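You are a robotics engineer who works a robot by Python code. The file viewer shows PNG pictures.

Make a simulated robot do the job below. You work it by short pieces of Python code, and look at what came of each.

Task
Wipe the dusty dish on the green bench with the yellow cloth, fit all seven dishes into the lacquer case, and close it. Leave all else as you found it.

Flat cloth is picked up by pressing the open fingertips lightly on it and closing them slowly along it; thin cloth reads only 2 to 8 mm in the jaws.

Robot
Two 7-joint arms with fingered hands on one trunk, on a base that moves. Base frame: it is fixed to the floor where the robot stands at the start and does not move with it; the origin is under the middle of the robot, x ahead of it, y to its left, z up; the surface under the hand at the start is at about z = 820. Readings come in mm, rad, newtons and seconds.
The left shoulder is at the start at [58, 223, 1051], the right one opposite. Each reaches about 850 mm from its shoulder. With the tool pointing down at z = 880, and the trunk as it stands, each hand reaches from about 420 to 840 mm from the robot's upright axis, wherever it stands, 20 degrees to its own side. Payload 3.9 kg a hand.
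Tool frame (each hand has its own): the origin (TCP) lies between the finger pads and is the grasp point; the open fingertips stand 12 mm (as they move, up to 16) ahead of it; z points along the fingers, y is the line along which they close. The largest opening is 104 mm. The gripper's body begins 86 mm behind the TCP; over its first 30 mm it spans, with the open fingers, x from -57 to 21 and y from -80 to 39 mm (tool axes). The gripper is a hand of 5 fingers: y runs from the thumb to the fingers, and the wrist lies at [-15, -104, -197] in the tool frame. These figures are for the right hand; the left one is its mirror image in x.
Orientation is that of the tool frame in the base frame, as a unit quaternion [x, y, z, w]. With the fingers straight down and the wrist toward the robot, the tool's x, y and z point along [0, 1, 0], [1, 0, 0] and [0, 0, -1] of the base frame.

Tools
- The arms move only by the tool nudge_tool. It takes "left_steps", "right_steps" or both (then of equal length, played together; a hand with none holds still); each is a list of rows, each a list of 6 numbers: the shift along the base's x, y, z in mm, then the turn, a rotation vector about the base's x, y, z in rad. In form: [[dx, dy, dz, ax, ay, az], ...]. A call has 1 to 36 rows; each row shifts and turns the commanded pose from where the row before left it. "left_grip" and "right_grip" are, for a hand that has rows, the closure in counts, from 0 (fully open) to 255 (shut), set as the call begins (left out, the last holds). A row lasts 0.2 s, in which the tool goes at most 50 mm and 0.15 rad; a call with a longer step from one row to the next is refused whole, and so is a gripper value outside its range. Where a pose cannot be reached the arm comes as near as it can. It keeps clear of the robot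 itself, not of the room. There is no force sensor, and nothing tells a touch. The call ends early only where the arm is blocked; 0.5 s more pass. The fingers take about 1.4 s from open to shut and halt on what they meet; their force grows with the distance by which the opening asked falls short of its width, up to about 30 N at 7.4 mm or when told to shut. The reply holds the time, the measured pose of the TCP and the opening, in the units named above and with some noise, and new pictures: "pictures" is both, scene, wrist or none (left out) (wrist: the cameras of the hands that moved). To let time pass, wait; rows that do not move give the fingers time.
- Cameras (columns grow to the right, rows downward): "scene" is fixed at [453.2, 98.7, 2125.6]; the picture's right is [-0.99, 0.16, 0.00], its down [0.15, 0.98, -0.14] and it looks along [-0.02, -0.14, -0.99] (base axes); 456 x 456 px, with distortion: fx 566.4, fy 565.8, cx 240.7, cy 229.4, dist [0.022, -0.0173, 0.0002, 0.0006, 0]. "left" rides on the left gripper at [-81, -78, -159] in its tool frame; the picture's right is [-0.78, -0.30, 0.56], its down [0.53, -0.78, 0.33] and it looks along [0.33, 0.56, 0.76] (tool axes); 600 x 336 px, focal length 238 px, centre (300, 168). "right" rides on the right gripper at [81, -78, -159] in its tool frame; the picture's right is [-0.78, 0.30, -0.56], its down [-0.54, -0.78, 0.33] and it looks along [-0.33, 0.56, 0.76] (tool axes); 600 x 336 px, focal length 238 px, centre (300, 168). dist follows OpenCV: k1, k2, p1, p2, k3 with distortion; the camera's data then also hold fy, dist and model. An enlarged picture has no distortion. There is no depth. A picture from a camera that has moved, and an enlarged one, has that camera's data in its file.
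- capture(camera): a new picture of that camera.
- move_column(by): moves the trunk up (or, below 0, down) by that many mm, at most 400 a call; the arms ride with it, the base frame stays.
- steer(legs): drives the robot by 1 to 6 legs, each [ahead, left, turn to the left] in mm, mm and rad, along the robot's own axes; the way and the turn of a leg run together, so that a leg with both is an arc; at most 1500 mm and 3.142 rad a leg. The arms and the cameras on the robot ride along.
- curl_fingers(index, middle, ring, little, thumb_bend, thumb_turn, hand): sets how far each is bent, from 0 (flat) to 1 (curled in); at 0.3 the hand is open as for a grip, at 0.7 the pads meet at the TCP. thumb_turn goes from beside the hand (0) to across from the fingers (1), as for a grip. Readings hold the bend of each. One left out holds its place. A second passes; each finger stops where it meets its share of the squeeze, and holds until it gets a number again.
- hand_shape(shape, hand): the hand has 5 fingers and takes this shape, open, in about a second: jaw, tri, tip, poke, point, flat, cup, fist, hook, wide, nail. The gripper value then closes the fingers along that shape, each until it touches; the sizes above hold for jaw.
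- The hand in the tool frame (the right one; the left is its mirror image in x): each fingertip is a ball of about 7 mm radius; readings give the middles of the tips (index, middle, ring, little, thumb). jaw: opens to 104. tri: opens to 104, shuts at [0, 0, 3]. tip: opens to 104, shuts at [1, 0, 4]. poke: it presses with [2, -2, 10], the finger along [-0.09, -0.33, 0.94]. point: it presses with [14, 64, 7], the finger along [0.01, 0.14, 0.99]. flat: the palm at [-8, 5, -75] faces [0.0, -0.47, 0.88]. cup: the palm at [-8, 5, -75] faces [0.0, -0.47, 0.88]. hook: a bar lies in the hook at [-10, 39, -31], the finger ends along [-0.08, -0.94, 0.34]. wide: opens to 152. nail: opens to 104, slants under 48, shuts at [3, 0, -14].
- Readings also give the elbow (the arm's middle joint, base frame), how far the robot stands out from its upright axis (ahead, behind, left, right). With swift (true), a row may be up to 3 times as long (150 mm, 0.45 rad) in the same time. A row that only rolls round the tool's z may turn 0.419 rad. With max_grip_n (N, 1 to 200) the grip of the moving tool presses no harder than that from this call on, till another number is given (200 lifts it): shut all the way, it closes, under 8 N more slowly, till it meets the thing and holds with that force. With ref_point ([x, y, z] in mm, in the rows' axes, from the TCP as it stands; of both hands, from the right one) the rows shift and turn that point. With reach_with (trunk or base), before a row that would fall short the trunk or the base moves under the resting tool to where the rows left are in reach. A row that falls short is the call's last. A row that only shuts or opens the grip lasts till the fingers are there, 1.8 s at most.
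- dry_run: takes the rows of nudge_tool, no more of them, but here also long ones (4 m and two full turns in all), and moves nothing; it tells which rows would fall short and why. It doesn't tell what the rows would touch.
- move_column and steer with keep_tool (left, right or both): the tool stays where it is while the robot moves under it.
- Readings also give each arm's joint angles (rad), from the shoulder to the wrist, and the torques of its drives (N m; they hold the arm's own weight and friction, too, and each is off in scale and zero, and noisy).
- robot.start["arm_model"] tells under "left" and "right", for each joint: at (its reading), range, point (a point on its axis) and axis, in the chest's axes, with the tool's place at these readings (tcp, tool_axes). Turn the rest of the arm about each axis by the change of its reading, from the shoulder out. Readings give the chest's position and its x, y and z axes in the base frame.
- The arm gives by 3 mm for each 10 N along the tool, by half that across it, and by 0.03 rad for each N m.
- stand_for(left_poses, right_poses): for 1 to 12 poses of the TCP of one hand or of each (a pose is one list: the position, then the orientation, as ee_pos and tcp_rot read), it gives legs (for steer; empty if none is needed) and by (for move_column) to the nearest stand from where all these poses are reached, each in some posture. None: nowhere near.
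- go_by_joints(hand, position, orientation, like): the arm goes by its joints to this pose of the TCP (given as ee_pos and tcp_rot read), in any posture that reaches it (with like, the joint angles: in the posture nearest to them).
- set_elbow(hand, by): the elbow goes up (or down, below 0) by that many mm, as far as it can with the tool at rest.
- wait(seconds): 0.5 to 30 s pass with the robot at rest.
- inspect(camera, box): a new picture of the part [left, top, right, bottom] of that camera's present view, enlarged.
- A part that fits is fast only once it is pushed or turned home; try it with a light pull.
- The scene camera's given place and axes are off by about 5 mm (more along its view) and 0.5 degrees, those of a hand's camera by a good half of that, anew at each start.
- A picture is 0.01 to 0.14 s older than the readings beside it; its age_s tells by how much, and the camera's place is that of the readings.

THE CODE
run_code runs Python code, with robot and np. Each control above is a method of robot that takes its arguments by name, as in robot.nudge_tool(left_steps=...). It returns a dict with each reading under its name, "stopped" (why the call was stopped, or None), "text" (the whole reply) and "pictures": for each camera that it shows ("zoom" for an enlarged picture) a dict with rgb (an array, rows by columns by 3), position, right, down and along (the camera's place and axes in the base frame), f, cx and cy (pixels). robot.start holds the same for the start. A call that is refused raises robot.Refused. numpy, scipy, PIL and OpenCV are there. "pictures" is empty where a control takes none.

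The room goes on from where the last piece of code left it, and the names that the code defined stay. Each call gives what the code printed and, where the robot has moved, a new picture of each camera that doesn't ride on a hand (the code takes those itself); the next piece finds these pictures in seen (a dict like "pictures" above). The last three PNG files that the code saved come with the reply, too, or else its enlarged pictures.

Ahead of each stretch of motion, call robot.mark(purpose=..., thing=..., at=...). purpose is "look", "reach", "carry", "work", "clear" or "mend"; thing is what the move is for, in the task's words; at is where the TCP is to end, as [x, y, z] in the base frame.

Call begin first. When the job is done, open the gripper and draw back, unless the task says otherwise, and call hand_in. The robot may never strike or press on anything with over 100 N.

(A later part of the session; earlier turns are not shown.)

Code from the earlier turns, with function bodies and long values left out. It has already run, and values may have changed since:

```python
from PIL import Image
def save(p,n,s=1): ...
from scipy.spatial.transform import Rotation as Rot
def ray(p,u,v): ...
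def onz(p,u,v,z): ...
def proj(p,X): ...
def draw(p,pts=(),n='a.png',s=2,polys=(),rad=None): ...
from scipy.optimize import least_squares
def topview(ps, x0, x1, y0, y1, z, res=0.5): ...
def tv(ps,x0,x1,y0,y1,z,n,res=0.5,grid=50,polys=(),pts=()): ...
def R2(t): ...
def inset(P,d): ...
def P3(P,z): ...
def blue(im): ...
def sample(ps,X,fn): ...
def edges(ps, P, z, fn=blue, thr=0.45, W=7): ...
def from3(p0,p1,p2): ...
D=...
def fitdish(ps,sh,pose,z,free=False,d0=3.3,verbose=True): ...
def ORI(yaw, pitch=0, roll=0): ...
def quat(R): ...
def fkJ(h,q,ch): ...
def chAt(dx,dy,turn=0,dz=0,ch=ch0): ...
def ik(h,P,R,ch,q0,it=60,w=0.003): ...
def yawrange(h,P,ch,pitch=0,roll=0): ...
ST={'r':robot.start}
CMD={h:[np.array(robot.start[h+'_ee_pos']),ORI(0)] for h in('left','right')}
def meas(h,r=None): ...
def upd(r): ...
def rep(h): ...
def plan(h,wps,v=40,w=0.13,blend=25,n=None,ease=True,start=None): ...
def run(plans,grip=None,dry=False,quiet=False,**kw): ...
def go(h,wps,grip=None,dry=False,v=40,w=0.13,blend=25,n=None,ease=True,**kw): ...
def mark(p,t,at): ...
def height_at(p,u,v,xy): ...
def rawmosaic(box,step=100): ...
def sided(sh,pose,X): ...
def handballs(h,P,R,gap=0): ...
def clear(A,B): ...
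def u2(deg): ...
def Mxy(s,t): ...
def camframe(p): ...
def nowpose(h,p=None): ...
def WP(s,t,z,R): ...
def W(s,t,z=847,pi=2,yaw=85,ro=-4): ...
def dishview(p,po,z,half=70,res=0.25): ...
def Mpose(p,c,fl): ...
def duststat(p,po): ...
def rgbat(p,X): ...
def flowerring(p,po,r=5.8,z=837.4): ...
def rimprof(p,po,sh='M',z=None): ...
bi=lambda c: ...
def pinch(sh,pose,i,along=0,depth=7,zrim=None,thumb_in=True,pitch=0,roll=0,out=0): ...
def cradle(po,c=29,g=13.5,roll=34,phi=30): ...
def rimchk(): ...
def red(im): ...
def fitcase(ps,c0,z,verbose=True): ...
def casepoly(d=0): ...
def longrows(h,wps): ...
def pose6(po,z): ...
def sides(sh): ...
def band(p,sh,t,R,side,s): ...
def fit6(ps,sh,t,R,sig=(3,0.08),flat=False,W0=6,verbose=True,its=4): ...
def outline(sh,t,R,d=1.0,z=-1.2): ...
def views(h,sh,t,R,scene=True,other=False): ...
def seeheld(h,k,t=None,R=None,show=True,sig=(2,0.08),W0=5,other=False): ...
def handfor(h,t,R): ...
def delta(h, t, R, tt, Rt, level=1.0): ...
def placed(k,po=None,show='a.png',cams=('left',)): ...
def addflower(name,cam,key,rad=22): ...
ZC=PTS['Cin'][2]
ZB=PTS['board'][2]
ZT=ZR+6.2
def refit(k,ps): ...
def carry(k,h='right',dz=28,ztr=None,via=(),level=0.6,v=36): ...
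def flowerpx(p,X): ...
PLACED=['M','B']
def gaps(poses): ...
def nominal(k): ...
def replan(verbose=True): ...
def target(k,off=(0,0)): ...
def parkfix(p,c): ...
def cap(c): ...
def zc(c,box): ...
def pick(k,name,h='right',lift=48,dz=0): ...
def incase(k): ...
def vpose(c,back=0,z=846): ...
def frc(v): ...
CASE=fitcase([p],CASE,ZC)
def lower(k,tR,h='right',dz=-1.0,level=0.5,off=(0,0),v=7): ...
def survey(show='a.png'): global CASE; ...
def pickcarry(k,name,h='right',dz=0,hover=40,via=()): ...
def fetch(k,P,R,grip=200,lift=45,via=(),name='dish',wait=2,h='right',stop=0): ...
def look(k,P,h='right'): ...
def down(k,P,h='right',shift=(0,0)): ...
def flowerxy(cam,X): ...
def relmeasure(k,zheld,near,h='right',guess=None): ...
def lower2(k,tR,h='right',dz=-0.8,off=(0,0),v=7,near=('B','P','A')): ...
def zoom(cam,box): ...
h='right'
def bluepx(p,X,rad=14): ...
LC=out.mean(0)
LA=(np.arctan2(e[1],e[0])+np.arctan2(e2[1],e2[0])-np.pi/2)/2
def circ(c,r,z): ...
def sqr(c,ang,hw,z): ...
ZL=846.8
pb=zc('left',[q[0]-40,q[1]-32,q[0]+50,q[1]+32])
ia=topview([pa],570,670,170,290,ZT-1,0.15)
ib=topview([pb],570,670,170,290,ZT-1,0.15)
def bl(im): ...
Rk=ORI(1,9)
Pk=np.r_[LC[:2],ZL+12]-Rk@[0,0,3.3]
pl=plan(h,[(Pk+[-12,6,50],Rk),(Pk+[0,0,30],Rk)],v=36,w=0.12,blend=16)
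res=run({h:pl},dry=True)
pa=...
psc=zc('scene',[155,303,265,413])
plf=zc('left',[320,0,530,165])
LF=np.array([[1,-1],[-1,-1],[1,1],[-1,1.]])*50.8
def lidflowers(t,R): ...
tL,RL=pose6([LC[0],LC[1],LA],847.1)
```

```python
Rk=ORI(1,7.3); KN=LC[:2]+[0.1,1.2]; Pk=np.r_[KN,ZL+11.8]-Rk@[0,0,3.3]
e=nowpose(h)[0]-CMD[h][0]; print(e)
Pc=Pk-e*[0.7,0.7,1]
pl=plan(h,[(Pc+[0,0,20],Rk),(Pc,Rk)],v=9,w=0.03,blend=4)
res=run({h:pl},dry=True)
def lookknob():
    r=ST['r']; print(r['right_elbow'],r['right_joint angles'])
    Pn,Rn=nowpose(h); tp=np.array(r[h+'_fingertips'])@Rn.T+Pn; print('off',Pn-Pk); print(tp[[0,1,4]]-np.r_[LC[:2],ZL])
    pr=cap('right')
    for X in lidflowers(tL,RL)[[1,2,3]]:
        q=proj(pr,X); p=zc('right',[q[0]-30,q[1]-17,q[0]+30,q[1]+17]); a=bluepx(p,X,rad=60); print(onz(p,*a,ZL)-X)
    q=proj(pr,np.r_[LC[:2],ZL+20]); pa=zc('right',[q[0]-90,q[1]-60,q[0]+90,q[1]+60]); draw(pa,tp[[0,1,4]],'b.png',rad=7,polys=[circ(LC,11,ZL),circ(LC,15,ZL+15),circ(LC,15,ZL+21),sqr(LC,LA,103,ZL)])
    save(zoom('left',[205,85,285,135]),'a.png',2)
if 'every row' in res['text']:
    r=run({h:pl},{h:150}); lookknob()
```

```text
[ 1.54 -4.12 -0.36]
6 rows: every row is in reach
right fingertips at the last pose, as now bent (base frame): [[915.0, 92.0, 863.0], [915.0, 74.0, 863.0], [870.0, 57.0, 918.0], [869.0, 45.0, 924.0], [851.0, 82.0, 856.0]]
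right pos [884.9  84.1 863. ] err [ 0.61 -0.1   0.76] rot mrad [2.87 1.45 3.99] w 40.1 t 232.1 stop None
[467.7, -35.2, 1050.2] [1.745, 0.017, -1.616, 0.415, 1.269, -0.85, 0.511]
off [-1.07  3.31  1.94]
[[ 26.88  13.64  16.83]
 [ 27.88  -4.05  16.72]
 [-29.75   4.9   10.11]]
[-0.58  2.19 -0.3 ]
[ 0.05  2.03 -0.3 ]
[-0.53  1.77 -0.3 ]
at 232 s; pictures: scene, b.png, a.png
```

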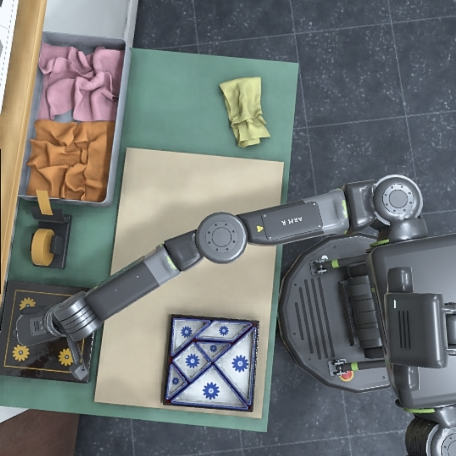

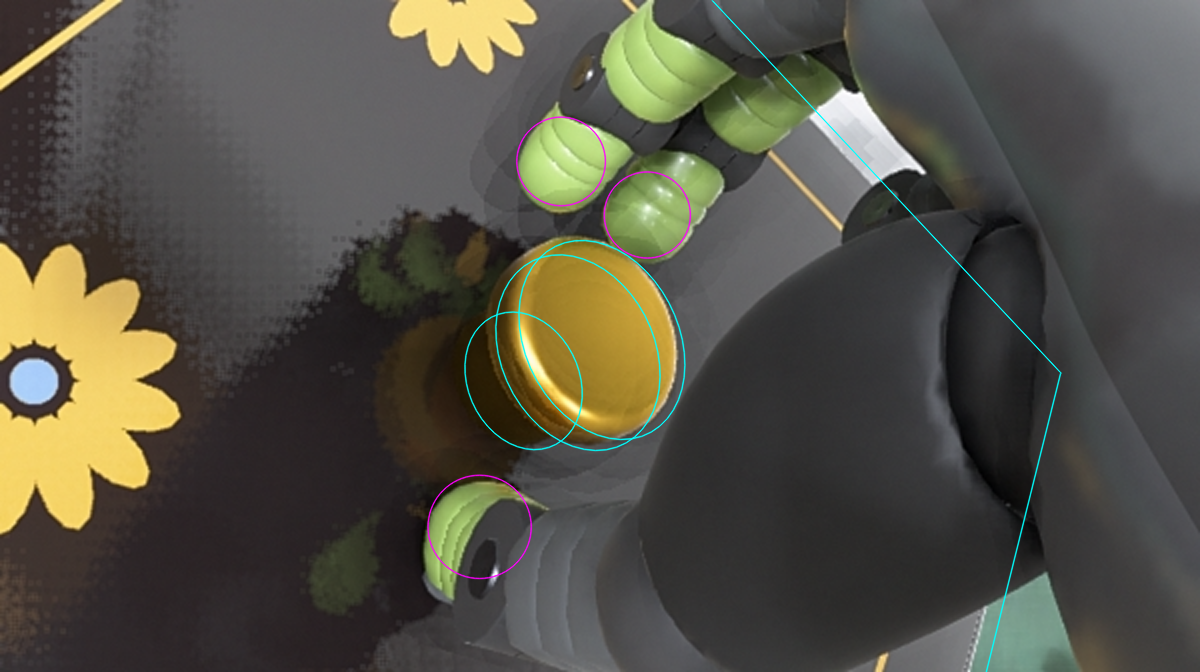

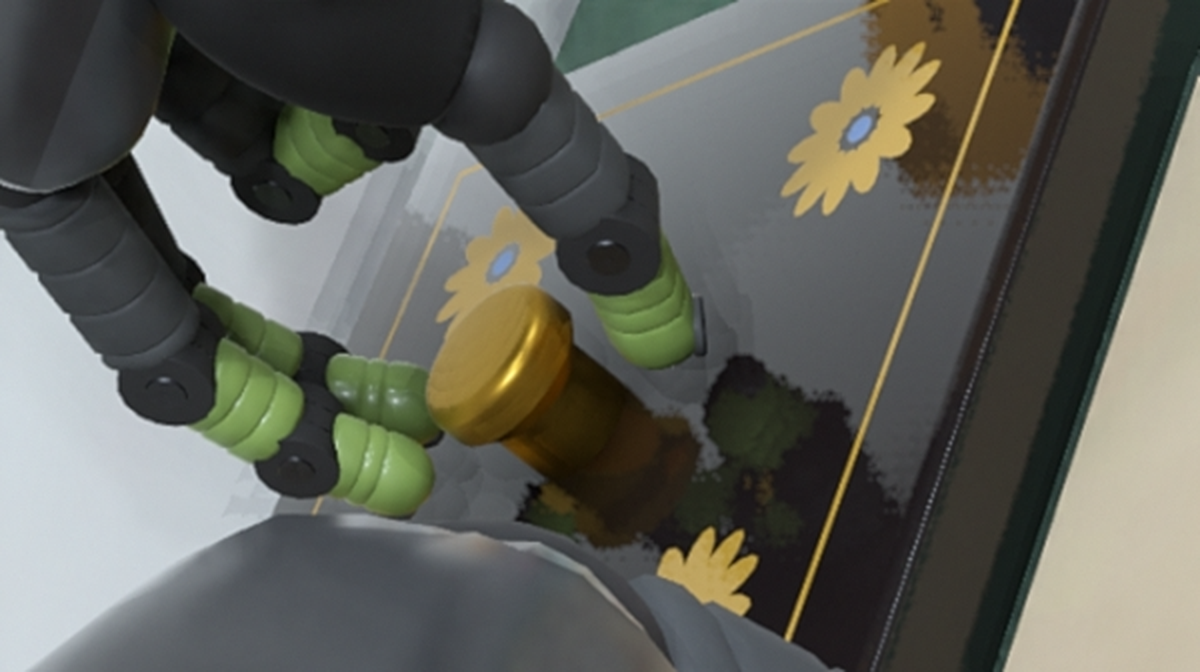

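```python
r=go(h,[(CMD[h][0]+[0.4,-2.3,-2.0],None)],v=5)
Pn,Rn=nowpose(h); tp=np.array(r[h+'_fingertips'])@Rn.T+Pn; print(tp[[0,1,4]]-np.r_[LC[:2]+[-.3,2],ZL])
c=tp[[0,1]].mean(0)/2+tp[4]/2-np.r_[LC[:2]+[-.3,2],ZL]; print(c)
if abs(c[1])<2 and c[2]<12.8:
    r=upd(robot.nudge_tool(right_steps=[[0]*6]*4,right_grip=255,max_grip_n=200)); rep(h); print(r['right_fingertips']); lookknob()
```

```text
right pos [884.1  79.8 861.8] err [-0.59 -2.1   1.56] rot mrad [1.45 2.85 3.9 ] w 40.1 t 233.9 stop None
[[ 27.82   6.62  13.02]
 [ 28.76 -11.06  12.94]
 [-28.86  -1.93   6.45]]
[-0.29 -2.08  9.71]
at 234 s; pictures: scene
```

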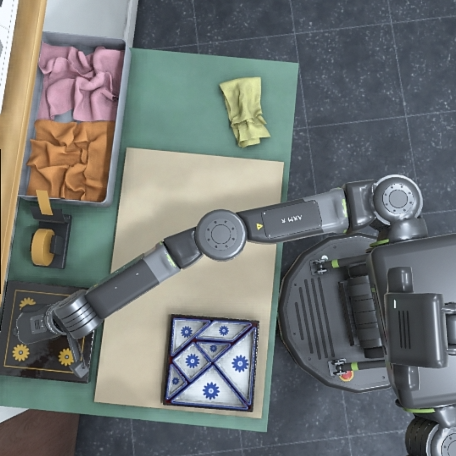

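```python
def flowerobs(cam,t,R,idx=range(4),rad=60,half=(30,17)):
    pr=cap(cam); obs=[]
    for i in idx:
        X=lidflowers(t,R)[i]; q=proj(pr,X); H,W=pr['rgb'].shape[:2]
        if not(4<q[0]<W-4 and 4<q[1]<H-4): continue
        hx,hy=(38,38) if cam=='scene' else half
        x0=np.clip(q[0]-hx,0,W-2*hx); y0=np.clip(q[1]-hy,0,H-2*hy)
        p=zc(cam,[x0,y0,x0+2*hx,y0+2*hy]); im=p['rgb'].astype(float); b=im[...,2]-im[...,0]
        yy,xx=np.mgrid[:b.shape[0],:b.shape[1]]; q=proj(p,X); near=(xx+.5-q[0])**2+(yy+.5-q[1])**2<rad**2
        if not near.any() or b[near].max()<45: continue
        obs.append((i,p,bluepx(p,X,rad=rad)))
    return obs
def fitlid(obs,t,R,prior=(20,0.3)):
    def f(x):
        Rr=Rot.from_rotvec(x[3:]).as_matrix()@R; F=lidflowers(t+x[:3],Rr)
        return np.concatenate([np.cross(F[i]-p['position'],ray(p,*a)) for i,p,a in obs]+[x[:3]/prior[0]*0.3,x[3:]/prior[1]*0.3])
    s=least_squares(f,np.zeros(6)); Rr=Rot.from_rotvec(s.x[3:]).as_matrix()@R
    yaw=np.arctan2(Rr[1,0],Rr[0,0]); tilt=np.degrees(Rot.from_matrix(Rr@pose6([0,0,yaw],0)[1].T).as_rotvec()[:2])
    print('lid',t+s.x[:3],'yaw %.2f'%np.degrees(yaw),'tilt',tilt,'rms %.2f'%np.sqrt(np.mean(s.fun[:-6]**2)),[o[0] for o in obs]); return t+s.x[:3],Rr
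obs=flowerobs('right',tL,RL); t,R=fitlid(obs,tL,RL)
Pn,Rn=nowpose(h,cap('right')) if False else nowpose(h)
tp=np.array(ST['r'][h+'_fingertips'])@Rn.T+Pn; print((tp[[0,1,4]]-t)@R@pose6([0,0,LA],0)[1].T)
save(zoom('left',[205,85,285,135]),'a.png',2)
```

```text
lid [886.01  81.17 845.22] yaw -15.06 tilt [ 0.   -0.22] rms 0.00 [1, 2, 3]
[[ 27.24   7.63  14.5 ]
 [ 28.22 -10.06  14.41]
 [-29.44  -1.03   8.14]]
at 234 s; pictures: a.png
```

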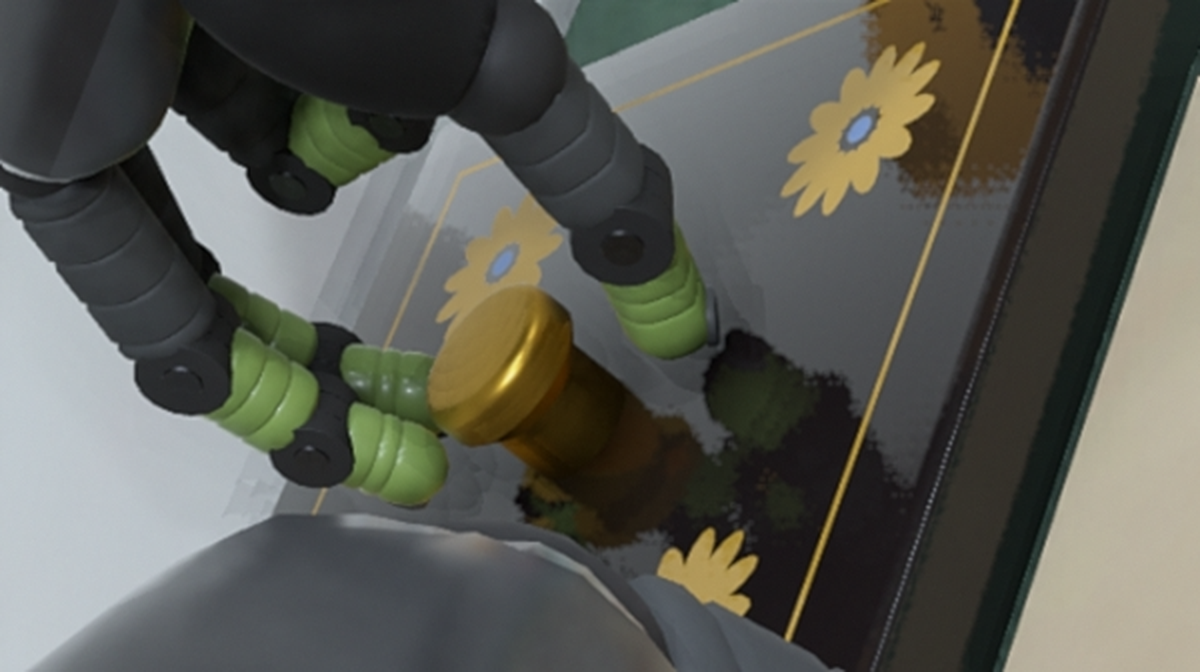

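```python
tL0,RL0=t,R; zL0=Pn[2]
r=upd(robot.nudge_tool(right_steps=[[0]*6]*4,right_grip=255,max_grip_n=200)); rep(h); print(r['right_fingertips'])
obs=flowerobs('right',tL,RL); t,R=fitlid(obs,tL,RL)
Pn,Rn=nowpose(h); tp=np.array(ST['r'][h+'_fingertips'])@Rn.T+Pn; print((tp[[0,1,4]]-t)@R@pose6([0,0,LA],0)[1].T)
save(zoom('left',[205,85,285,135]),'a.png',2); save(zoom('right',[170,60,430,250]),'b.png',2)
```

```text
right pos [884.3  81.  860.4] err [-0.39 -0.9   0.16] rot mrad [2.85 4.27 3.99] w 18.5 t 236.0 stop None
[[10.8, 16.4, 4.4], [-8.7, 15.3, 2.3], [-25.2, -5.8, -64.4], [-36.0, -8.4, -69.6], [0.7, -12.5, 0.8]]
lid [885.7   81.52 849.85] yaw -13.63 tilt [-0.77 -2.84] rms 0.00 [1, 2, 3]
[[ 15.67  10.6    6.36]
 [ 14.38  -8.93   8.02]
 [-13.44   0.53   7.53]]
at 236 s; pictures: scene, a.png, b.png
```

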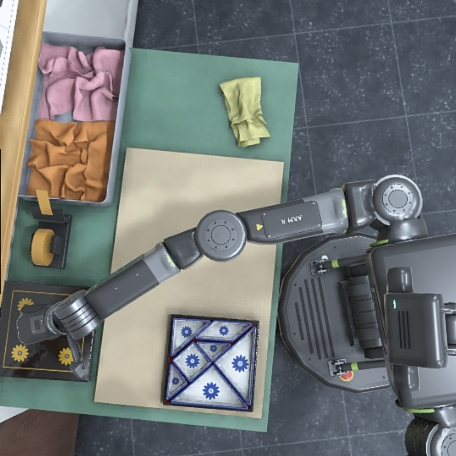

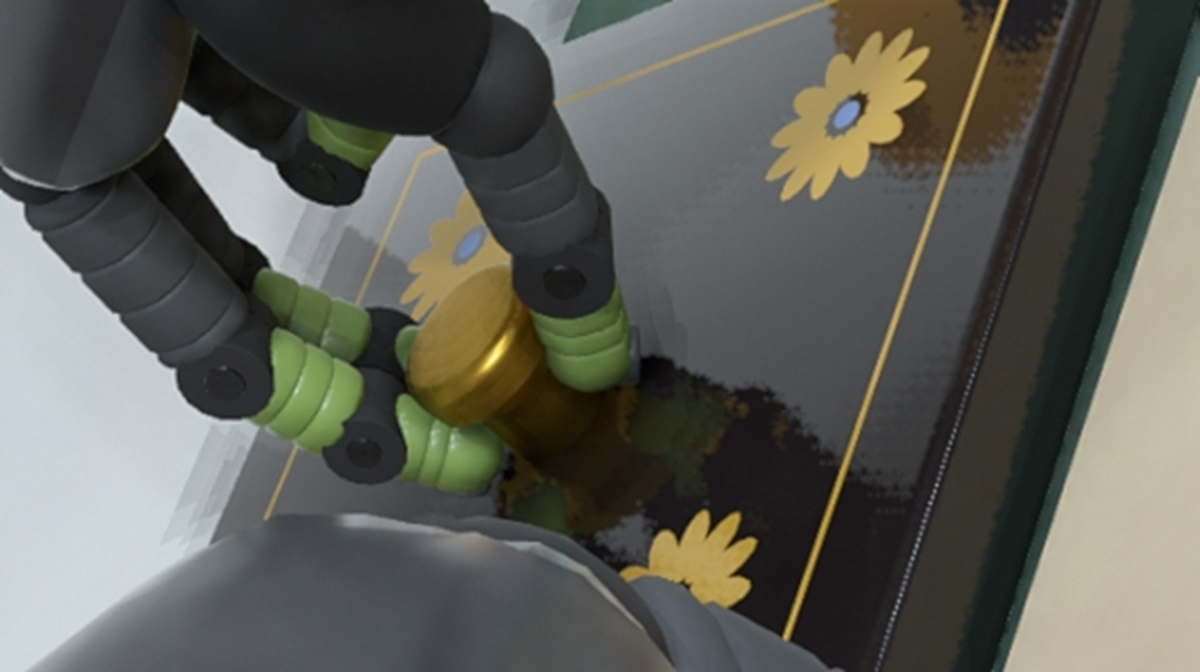

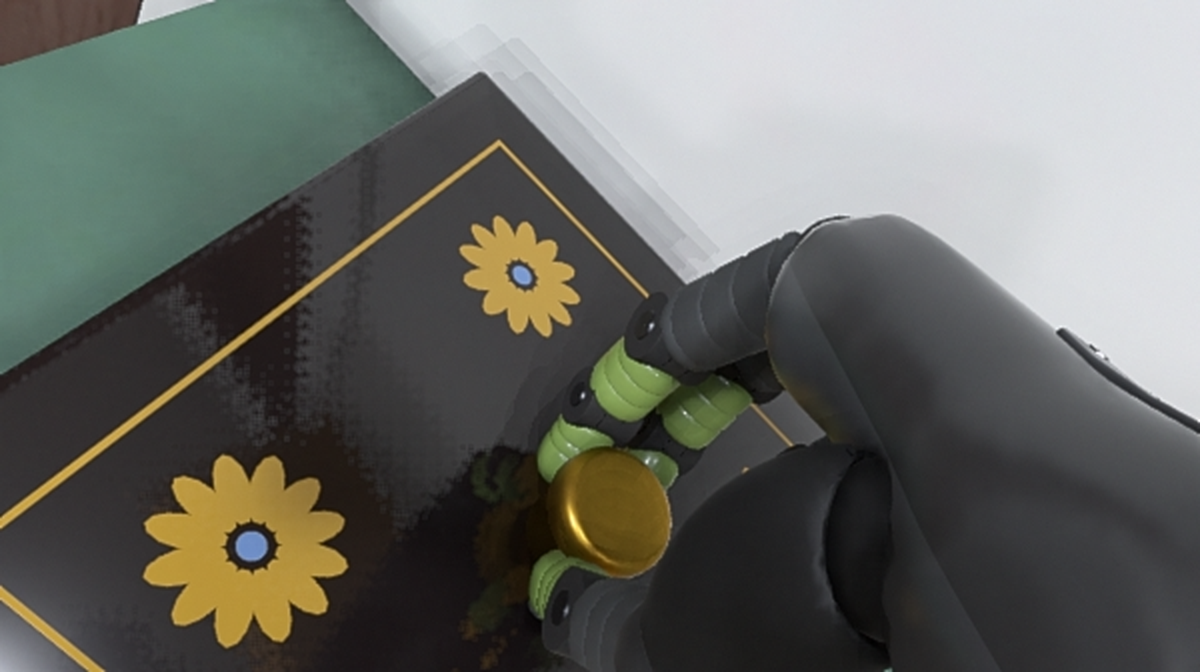

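```python
mark('carry','lid of the lacquer case',np.r_[CASE[:2],879])
P0_,R0_=CMD[h]
pl=plan(h,[(P0_+[-2,0.5,16],R0_),(P0_+[-10,3,34],R0_)],v=10,blend=5)
res=run({h:pl},dry=True)
if 'every row' in res['text']:
    r=run({h:pl}); print(r['right_fingertips'])
    t1=t+pl[1][0]-P0_
    obs=flowerobs('right',t1,R,rad=150); t,R=fitlid(obs,t1,R)
    Pn,Rn=nowpose(h); tp=np.array(ST['r'][h+'_fingertips'])@Rn.T+Pn; print((tp[[0,1,4]]-t)@R@pose6([0,0,LA],0)[1].T)
    save(zoom('left',[190,60,330,160]),'a.png',2); save(zoom('right',[170,60,430,250]),'b.png',2)
```

```text
6 rows: every row is in reach
right fingertips at the last pose, as now bent (base frame): [[890.0, 94.0, 894.0], [890.0, 75.0, 894.0], [860.0, 58.0, 958.0], [858.0, 47.0, 963.0], [861.0, 84.0, 893.0]]
right pos [874.7  84.  896.5] err [ 0.01 -0.9   2.26] rot mrad [2.87 1.45 3.99] w 18.0 t 237.6 stop None
[[7.6, 16.9, 2.7], [-11.0, 14.9, 2.8], [-25.1, -3.6, -65.7], [-37.0, -6.0, -71.9], [1.1, -12.4, 0.9]]
lid [879.11  83.51 887.08] yaw -17.49 tilt [-0.01 -4.14] rms 0.00 [1, 2, 3]
[[ 15.     9.13   7.24]
 [ 14.22  -9.56   6.9 ]
 [-13.87   0.74   7.35]]
at 238 s; pictures: scene, a.png, b.png
```

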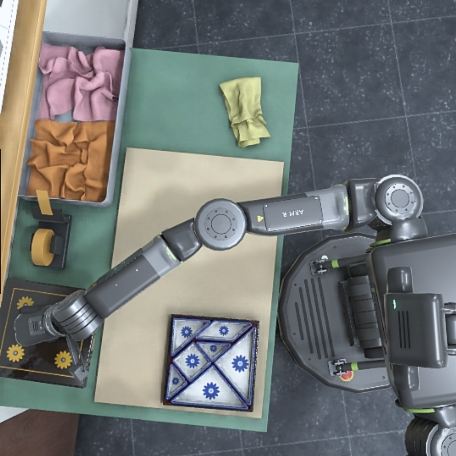

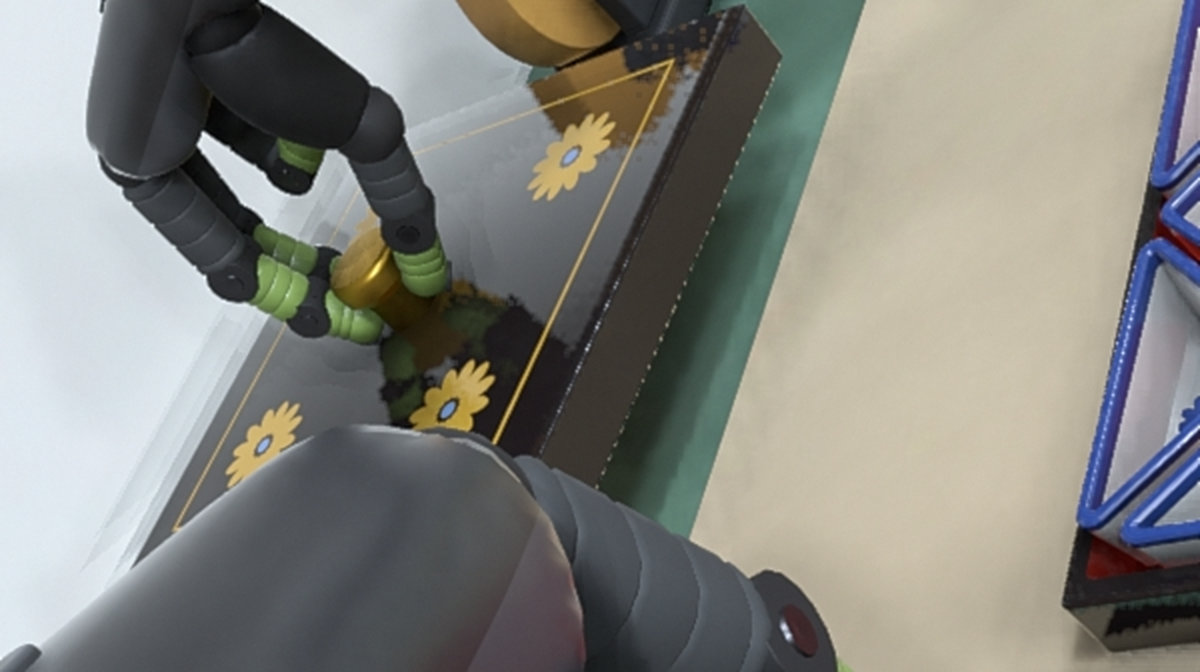

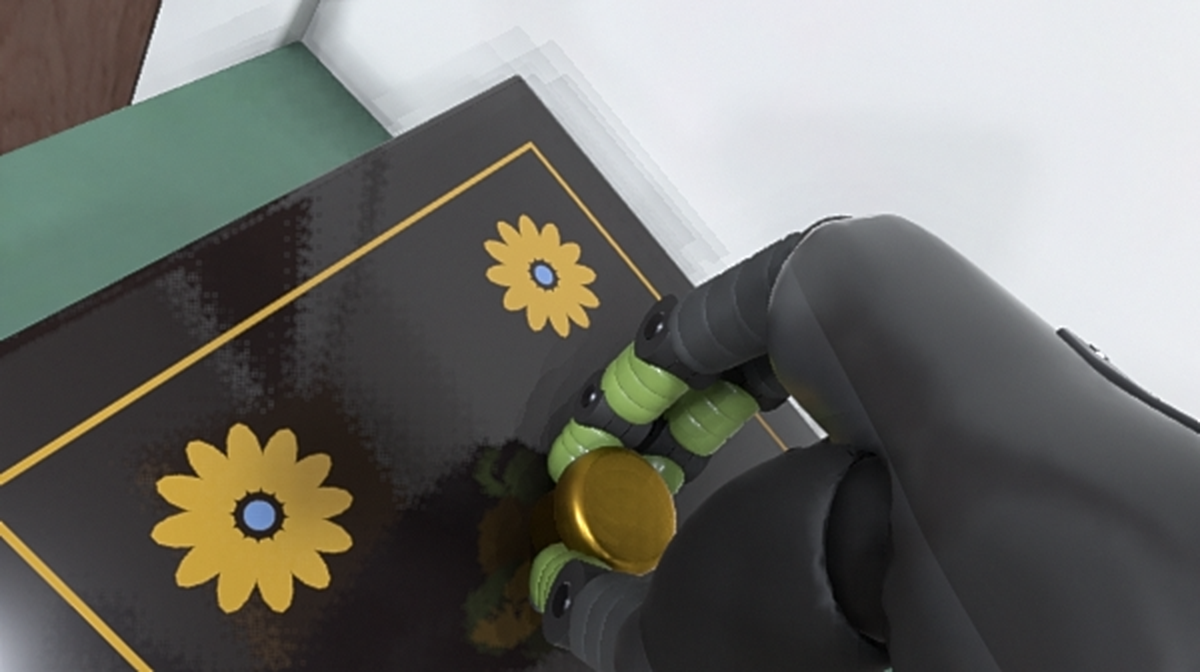

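```python
P0_,R0_=CMD[h]; e0=Pn-P0_
tt,Rt=pose6([CASE[0],CASE[1],CASE[2]],899)
P1,R1=delta(h,t-e0,R,tt,Rt,1.0)
HL=(Rn.T@(t-Pn),Rn.T@R)
zt=P1[2]+16
pl=plan(h,[(np.r_[P0_[:2]+[-30,10],zt],R0_),(np.r_[P1[:2],zt],R1),(P1,R1)],v=30,w=0.05,blend=16)
res=run({h:pl},dry=True)
def seelid(show=True):
    Pn,Rn=nowpose(h); t,R=Pn+Rn@HL[0],Rn@HL[1]
    oR=flowerobs('right',t,R,rad=150); t,R=fitlid(oR,t,R); tr,Rr=t,R
    oS=flowerobs('scene',t,R,rad=22); oL=flowerobs('left',t,R,rad=70)
    for nme,oo in (('scene',oS),('left',oL)):
        for i,p,a in oo:
            X=lidflowers(t,R)[i]; print(nme,i,onz(p,*a,X[2])-X)
    return (tr,Rr),oS,oL
if 'every row' in res['text']:
    r=run({h:pl}); print(r['right_fingertips'],r['right_elbow'])
    (t,R),oS,oL=seelid(); print('target',tt,np.degrees(CASE[2]))
    draw(zc('scene',[145,293,275,423]),lidflowers(t,R),'a.png',polys=[sqr(CASE,CASE[2],97,ZC)])
    save(zoom('left',[310,0,560,175]),'b.png',2); save(cap('right'),'c.png',2)
```

```text
15 rows: every row is in reach
right fingertips at the last pose, as now bent (base frame): [[552.0, 214.0, 907.0], [553.0, 195.0, 907.0], [531.0, 179.0, 975.0], [530.0, 166.0, 980.0], [525.0, 204.0, 908.0]]
right pos [534.7 204.6 909.2] err [-2.24 -1.29  1.26] rot mrad [ 0.53 -0.1   2.75] w 17.8 t 241.1 stop None
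[[10.3, 12.5, 3.2], [-6.1, 15.8, 2.9], [-25.1, -3.6, -65.7], [-37.0, -6.0, -71.9], [0.0, -13.8, 0.5]] [442.8, -119.8, 1150.0]
lid [535.99 204.15 900.02] yaw -10.96 tilt [ 3.18 -0.5 ] rms 0.00 [1, 2, 3]
scene 0 [ 1.16 -2.12  0.  ]
scene 1 [ 0.47 -4.58  0.  ]
scene 2 [ 1.3  -2.45 -0.  ]
scene 3 [ 1.13 -2.23  0.  ]
left 2 [ 2.26 -1.8   0.  ]
left 3 [ 1.81 -2.18  0.  ]
target [538.44 205.49 899.  ] -13.894638075907759
at 241 s; pictures: scene, a.png, b.png, c.png
```

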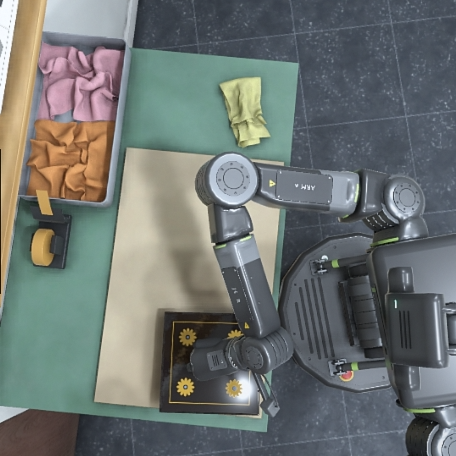

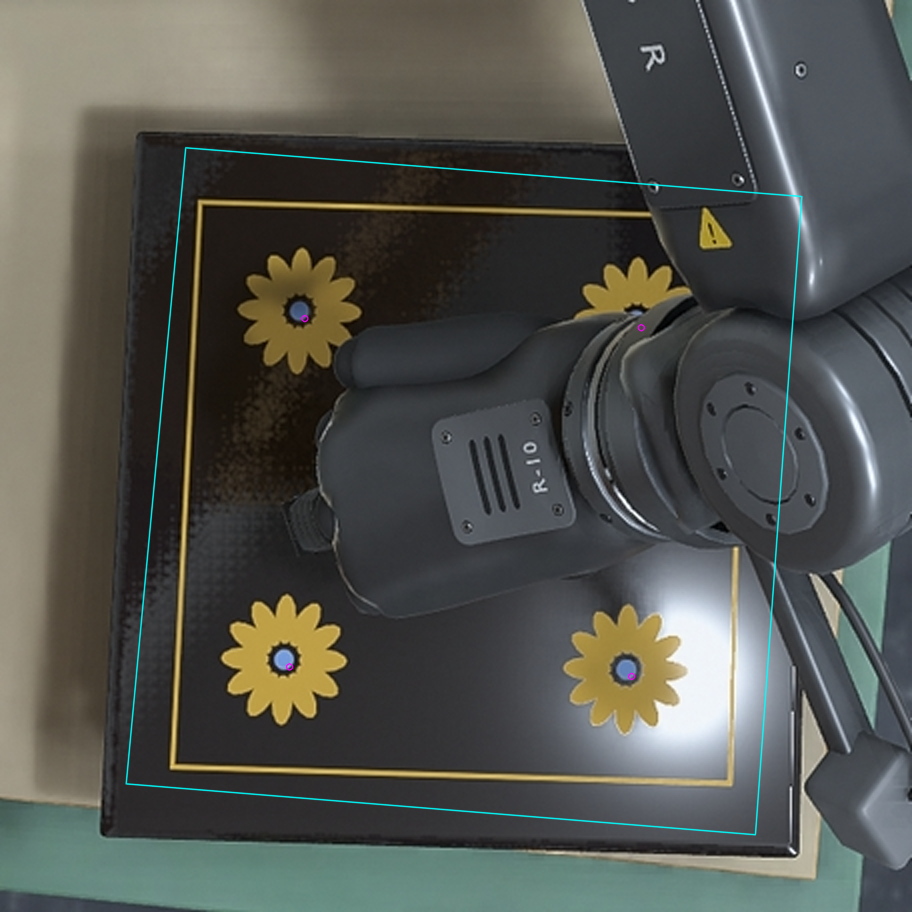

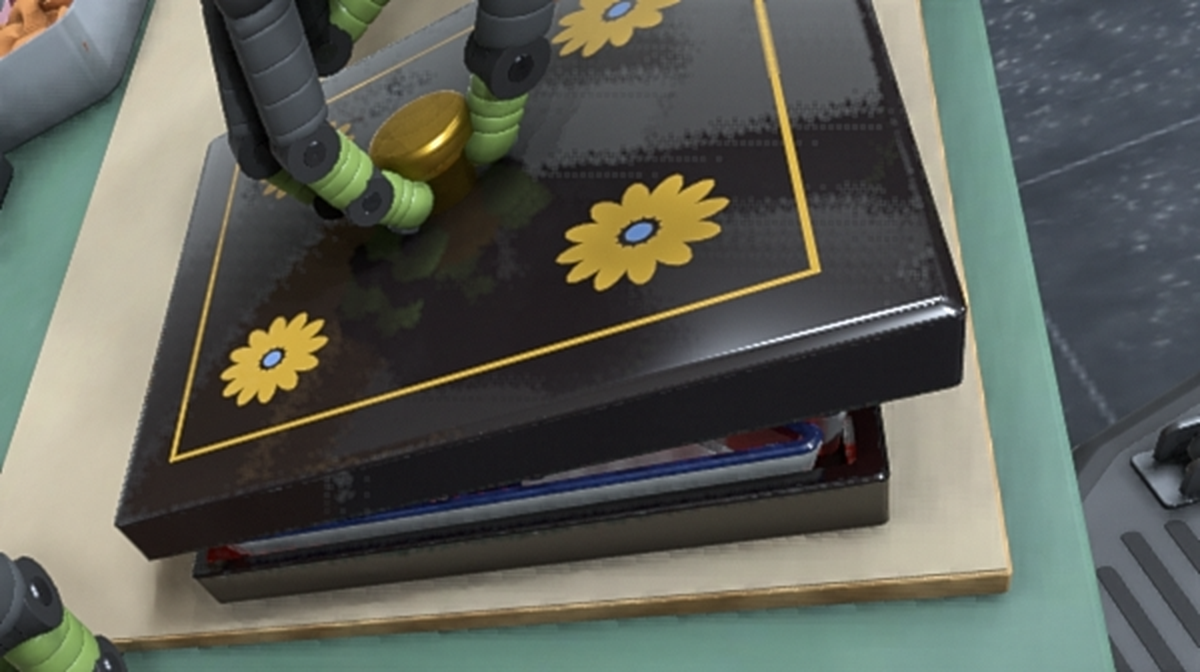

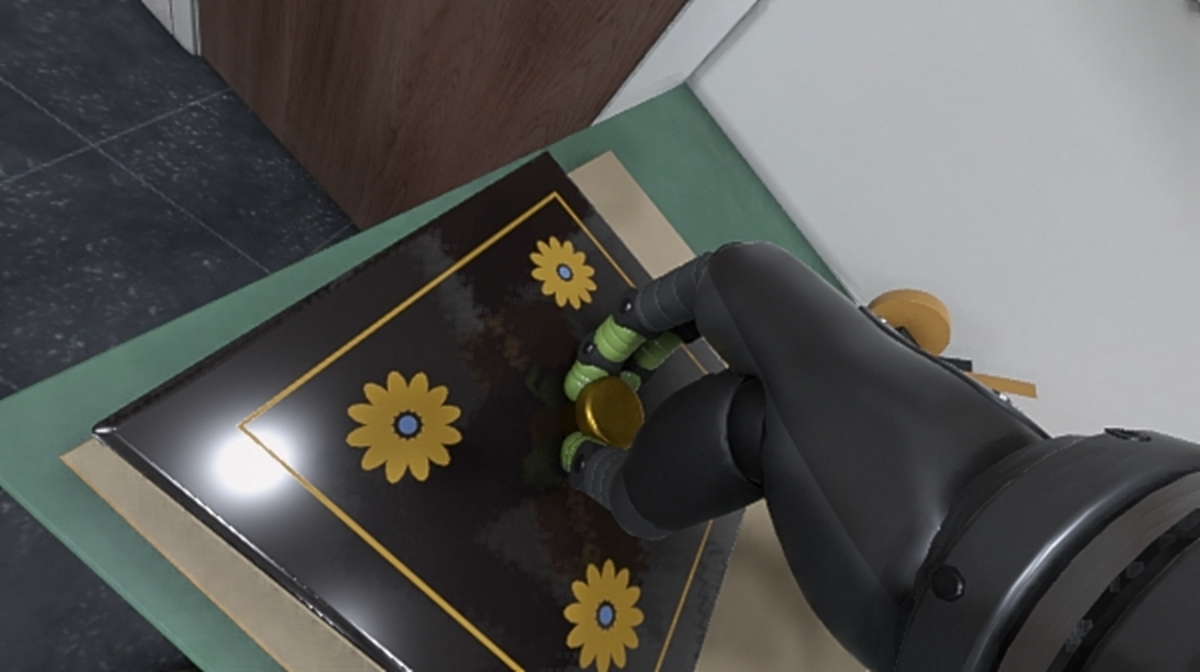

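```python
import time
for i in range(4):
    oR=flowerobs('right',t,R,rad=100); t,R=fitlid(oR,t,R); Pn,Rn=nowpose(h); print(Rn.T@(t-Pn)); time.sleep(0.3)
oS=[o for o in flowerobs('scene',t,R,rad=22) if o[0]!=1]; oL=flowerobs('left',t,R,rad=70)
ts,Rs=fitlid(oS+oL,t,R); ts2,Rs2=fitlid(oS+oR,t,R); ts3,Rs3=fitlid(oS+oR+oL,t,R)
print(robot.capture(camera='scene')['text'])
```

```text
lid [535.99 204.14 900.  ] yaw -10.96 tilt [ 3.19 -0.49] rms 0.00 [1, 2, 3]
[-0.73  0.14  8.72]
lid [535.99 204.14 900.  ] yaw -10.96 tilt [ 3.19 -0.49] rms 0.00 [1, 2, 3]
[-0.73  0.14  8.72]
lid [535.99 204.14 900.  ] yaw -10.96 tilt [ 3.19 -0.49] rms 0.00 [1, 2, 3]
[-0.73  0.14  8.72]
lid [535.99 204.14 900.  ] yaw -10.96 tilt [ 3.19 -0.49] rms 0.00 [1, 2, 3]
[-0.74  0.14  8.72]
lid [537.67 202.07 897.52] yaw -10.95 tilt [ 5.75 -0.89] rms 0.25 [0, 2, 3, 2, 3]
lid [537.21 202.84 898.19] yaw -11.37 tilt [ 0.5  -2.16] rms 0.44 [0, 2, 3, 1, 2, 3]
lid [537.18 202.66 898.67] yaw -11.06 tilt [ 4.09 -0.63] rms 0.63 [0, 2, 3, 1, 2, 3, 2, 3]
taken
at 241 s; pictures: 793_zoom.png, 794_zoom.png, 795_zoom.png
```

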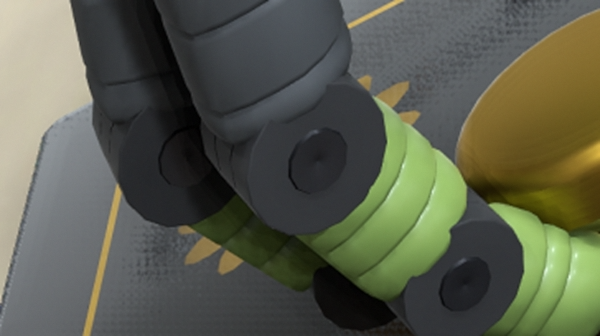

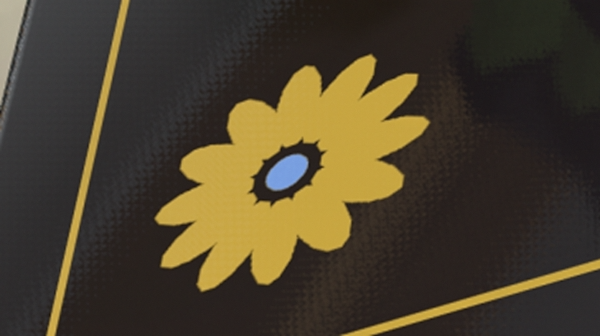

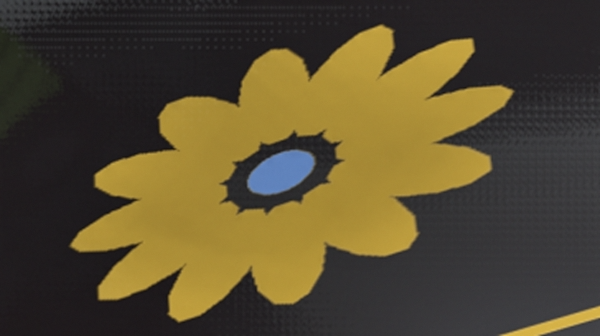

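```python
def lidnow(t,R):
    oR=flowerobs('right',t,R,rad=150); tr,Rr=fitlid(oR,t,R)
    oS=flowerobs('scene',tr,Rr,rad=26); d=[]
    for i,p,a in oS:
        X=lidflowers(tr,Rr)[i]; d.append(onz(p,*a,X[2]-1)-X)
    d=np.array(d); print('scene offsets',[o[0] for o in oS],np.round(d[:,:2],1).tolist())
    b=np.median(d,0); ts=tr+b; yaw=np.arctan2(Rr[1,0],Rr[0,0])
    print('lid',ts,'off (case axes)',R2(-CASE[2])@(ts[:2]-CASE[:2]),'deg %.2f'%np.degrees(yaw-CASE[2])); return ts,Rr
def lidto(t,R,z,off=(0,0),v=5,dyaw=0):
    tt,Rt=pose6([CASE[0]+off[0],CASE[1]+off[1],CASE[2]+dyaw],z); P1,R1=delta(h,t,R,tt,Rt,1.0); P0_=CMD[h][0]
    r=go(h,[(np.r_[P1[:2],P0_[2]*0.6+P1[2]*0.4],R1),(P1,R1)],v=v,w=0.025,blend=3); print(r['right_fingertips'])
    ts,Rs=lidnow(tt,Rt); save(zoom('left',[310,0,560,175]),'b.png',2); return ts,Rs
t,R=lidnow(t,R)
t,R=lidto(t,R,886)
```

```text
lid [535.99 204.14 900.01] yaw -10.96 tilt [ 3.2  -0.49] rms 0.00 [1, 2, 3]
scene offsets [0, 1, 2, 3] [[1.3, -2.1], [0.5, -4.5], [1.4, -2.3], [1.2, -2.1]]
lid [537.22 201.93 899.01] off (case axes) [-0.33 -3.75] deg 2.93
right pos [537.4 209.2 897. ] err [-1.06 -0.75  2.3 ] rot mrad [ 3.36 -0.71  1.45] w 17.6 t 243.5 stop None
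[[10.2, 13.5, 2.9], [-6.1, 15.8, 2.9], [-25.1, -3.6, -65.7], [-37.0, -6.0, -71.9], [1.3, -14.3, 1.7]]
lid [540.2  208.64 887.38] yaw -17.32 tilt [ 0.34 -0.32] rms 0.00 [1, 2, 3]
scene offsets [0, 1, 2, 3] [[-0.6, -2.3], [-0.6, -1.9], [-0.1, -2.2], [-0.2, -1.8]]
lid [539.83 206.58 886.38] off (case axes) [1.08 1.39] deg -3.42
at 244 s; pictures: scene, b.png
```

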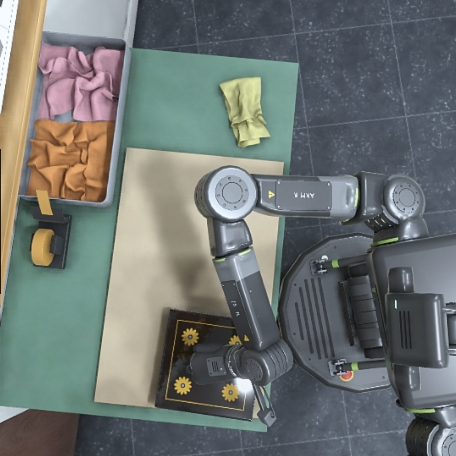

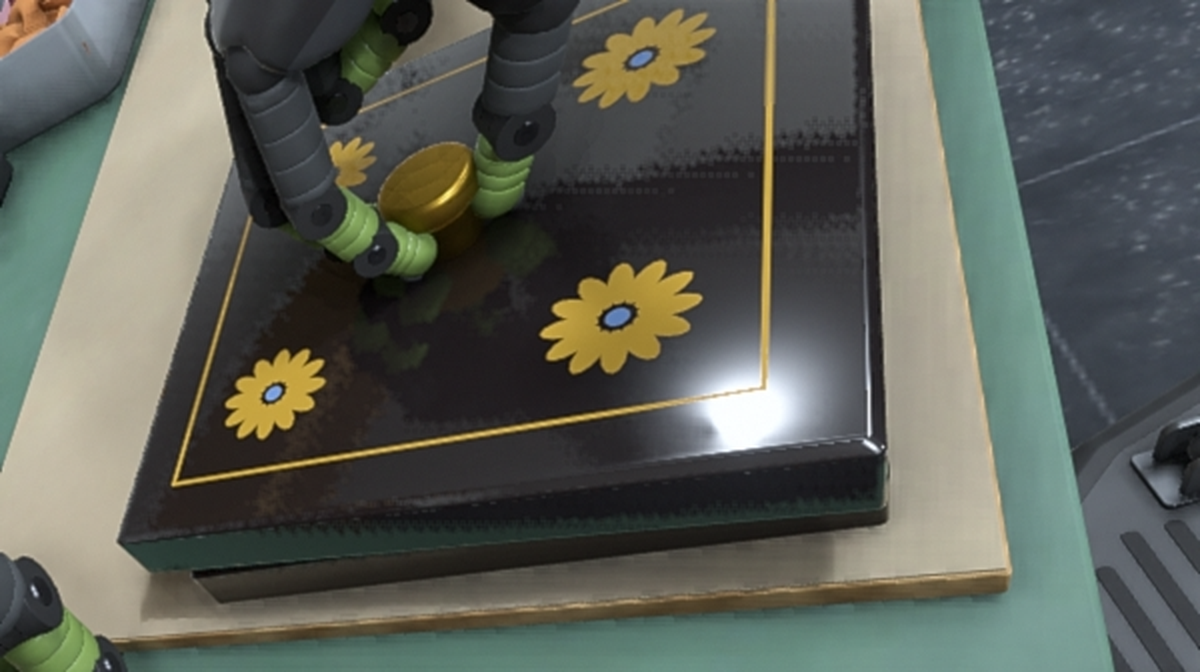

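```python
tt,Rt=pose6([CASE[0],CASE[1],CASE[2]-np.radians(0.8)],881.5); P1,R1=delta(h,t,R,tt,Rt,1.0)
r=go(h,[(P1,R1)],v=2,w=0.008); print(r['right_fingertips'])
t,R=lidnow(tt,Rt); save(zoom('left',[310,0,560,175]),'b.png',2)
```

```text
right pos [536.6 207.3 890.1] err [-0.37 -1.54  0.29] rot mrad [6.89 2.13 0.7 ] w 18.3 t 245.2 stop None
[[9.3, 12.7, 3.7], [-12.3, 13.7, 3.2], [-25.1, -3.6, -65.7], [-37.0, -6.0, -71.9], [2.6, -13.0, 0.8]]
lid [538.24 205.81 881.52] yaw -19.19 tilt [-0.4  -0.07] rms 0.00 [1, 2, 3]
scene offsets [0, 1, 2, 3] [[1.0, -2.1], [1.2, -3.4], [0.9, -1.8], [0.7, -1.9]]
lid [539.19 203.82 880.52] off (case axes) [ 1.12 -1.45] deg -5.29
at 245 s; pictures: scene, b.png
```

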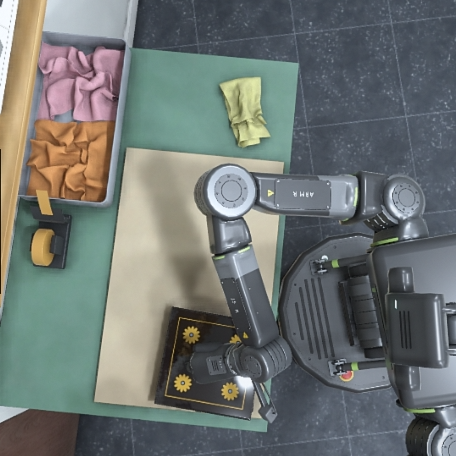

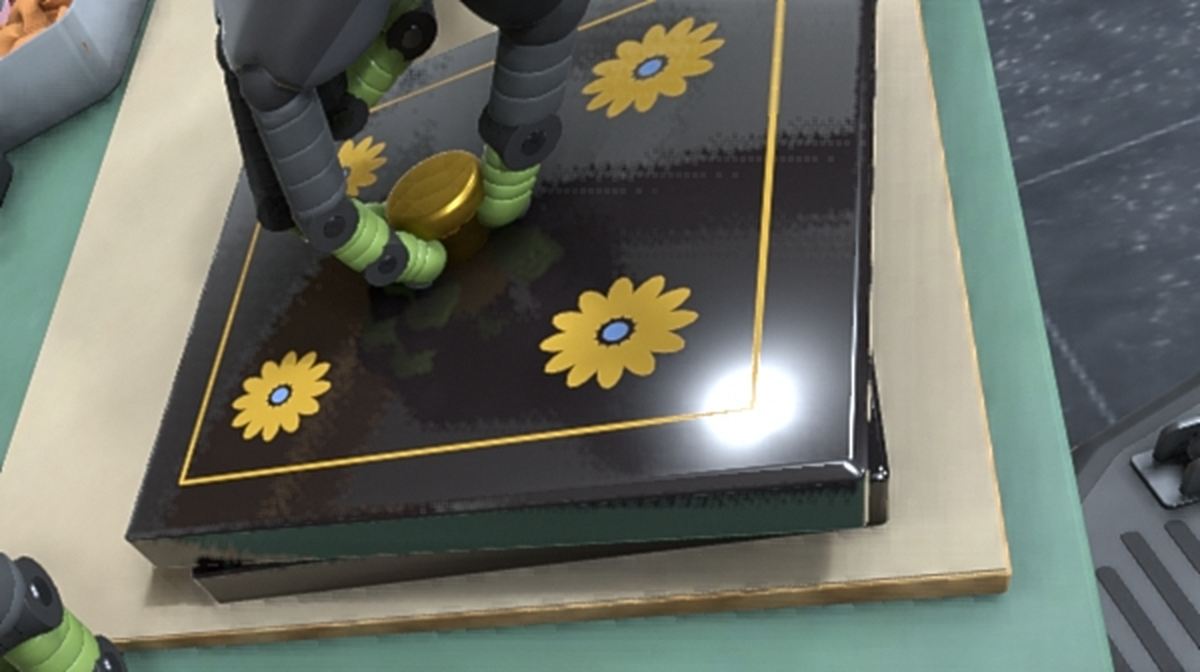

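```python
tt,Rt=pose6([CASE[0],CASE[1],CASE[2]],880); P1,R1=delta(h,t,R,tt,Rt,1.0)
r=go(h,[(P1,R1)],v=2,w=0.018,max_grip_n=10); print(r['right_fingertips'])
t,R=lidnow(tt,Rt); save(zoom('left',[310,0,560,175]),'b.png',2);  save(zoom('right',[230,150,370,250]),'a.png',2)
```

```text
right pos [535.4 209.1 889.4] err [-0.39 -1.13  0.07] rot mrad [ 1.02  0.34 -2.39] w 18.5 t 246.8 stop None
[[8.5, 12.7, 3.9], [-9.3, 16.2, 3.4], [-25.1, -3.6, -65.7], [-37.0, -6.0, -71.9], [1.5, -16.1, 3.3]]
lid [537.78 206.38 880.74] yaw -13.43 tilt [ 0.03 -1.94] rms 0.00 [1, 2, 3]
scene offsets [0, 1, 2, 3] [[0.1, -1.8], [0.9, -3.2], [0.5, -1.6], [0.5, -1.3]]
lid [538.25 204.67 879.74] off (case axes) [ 0.01 -0.84] deg 0.47
at 247 s; pictures: scene, b.png, a.png
```

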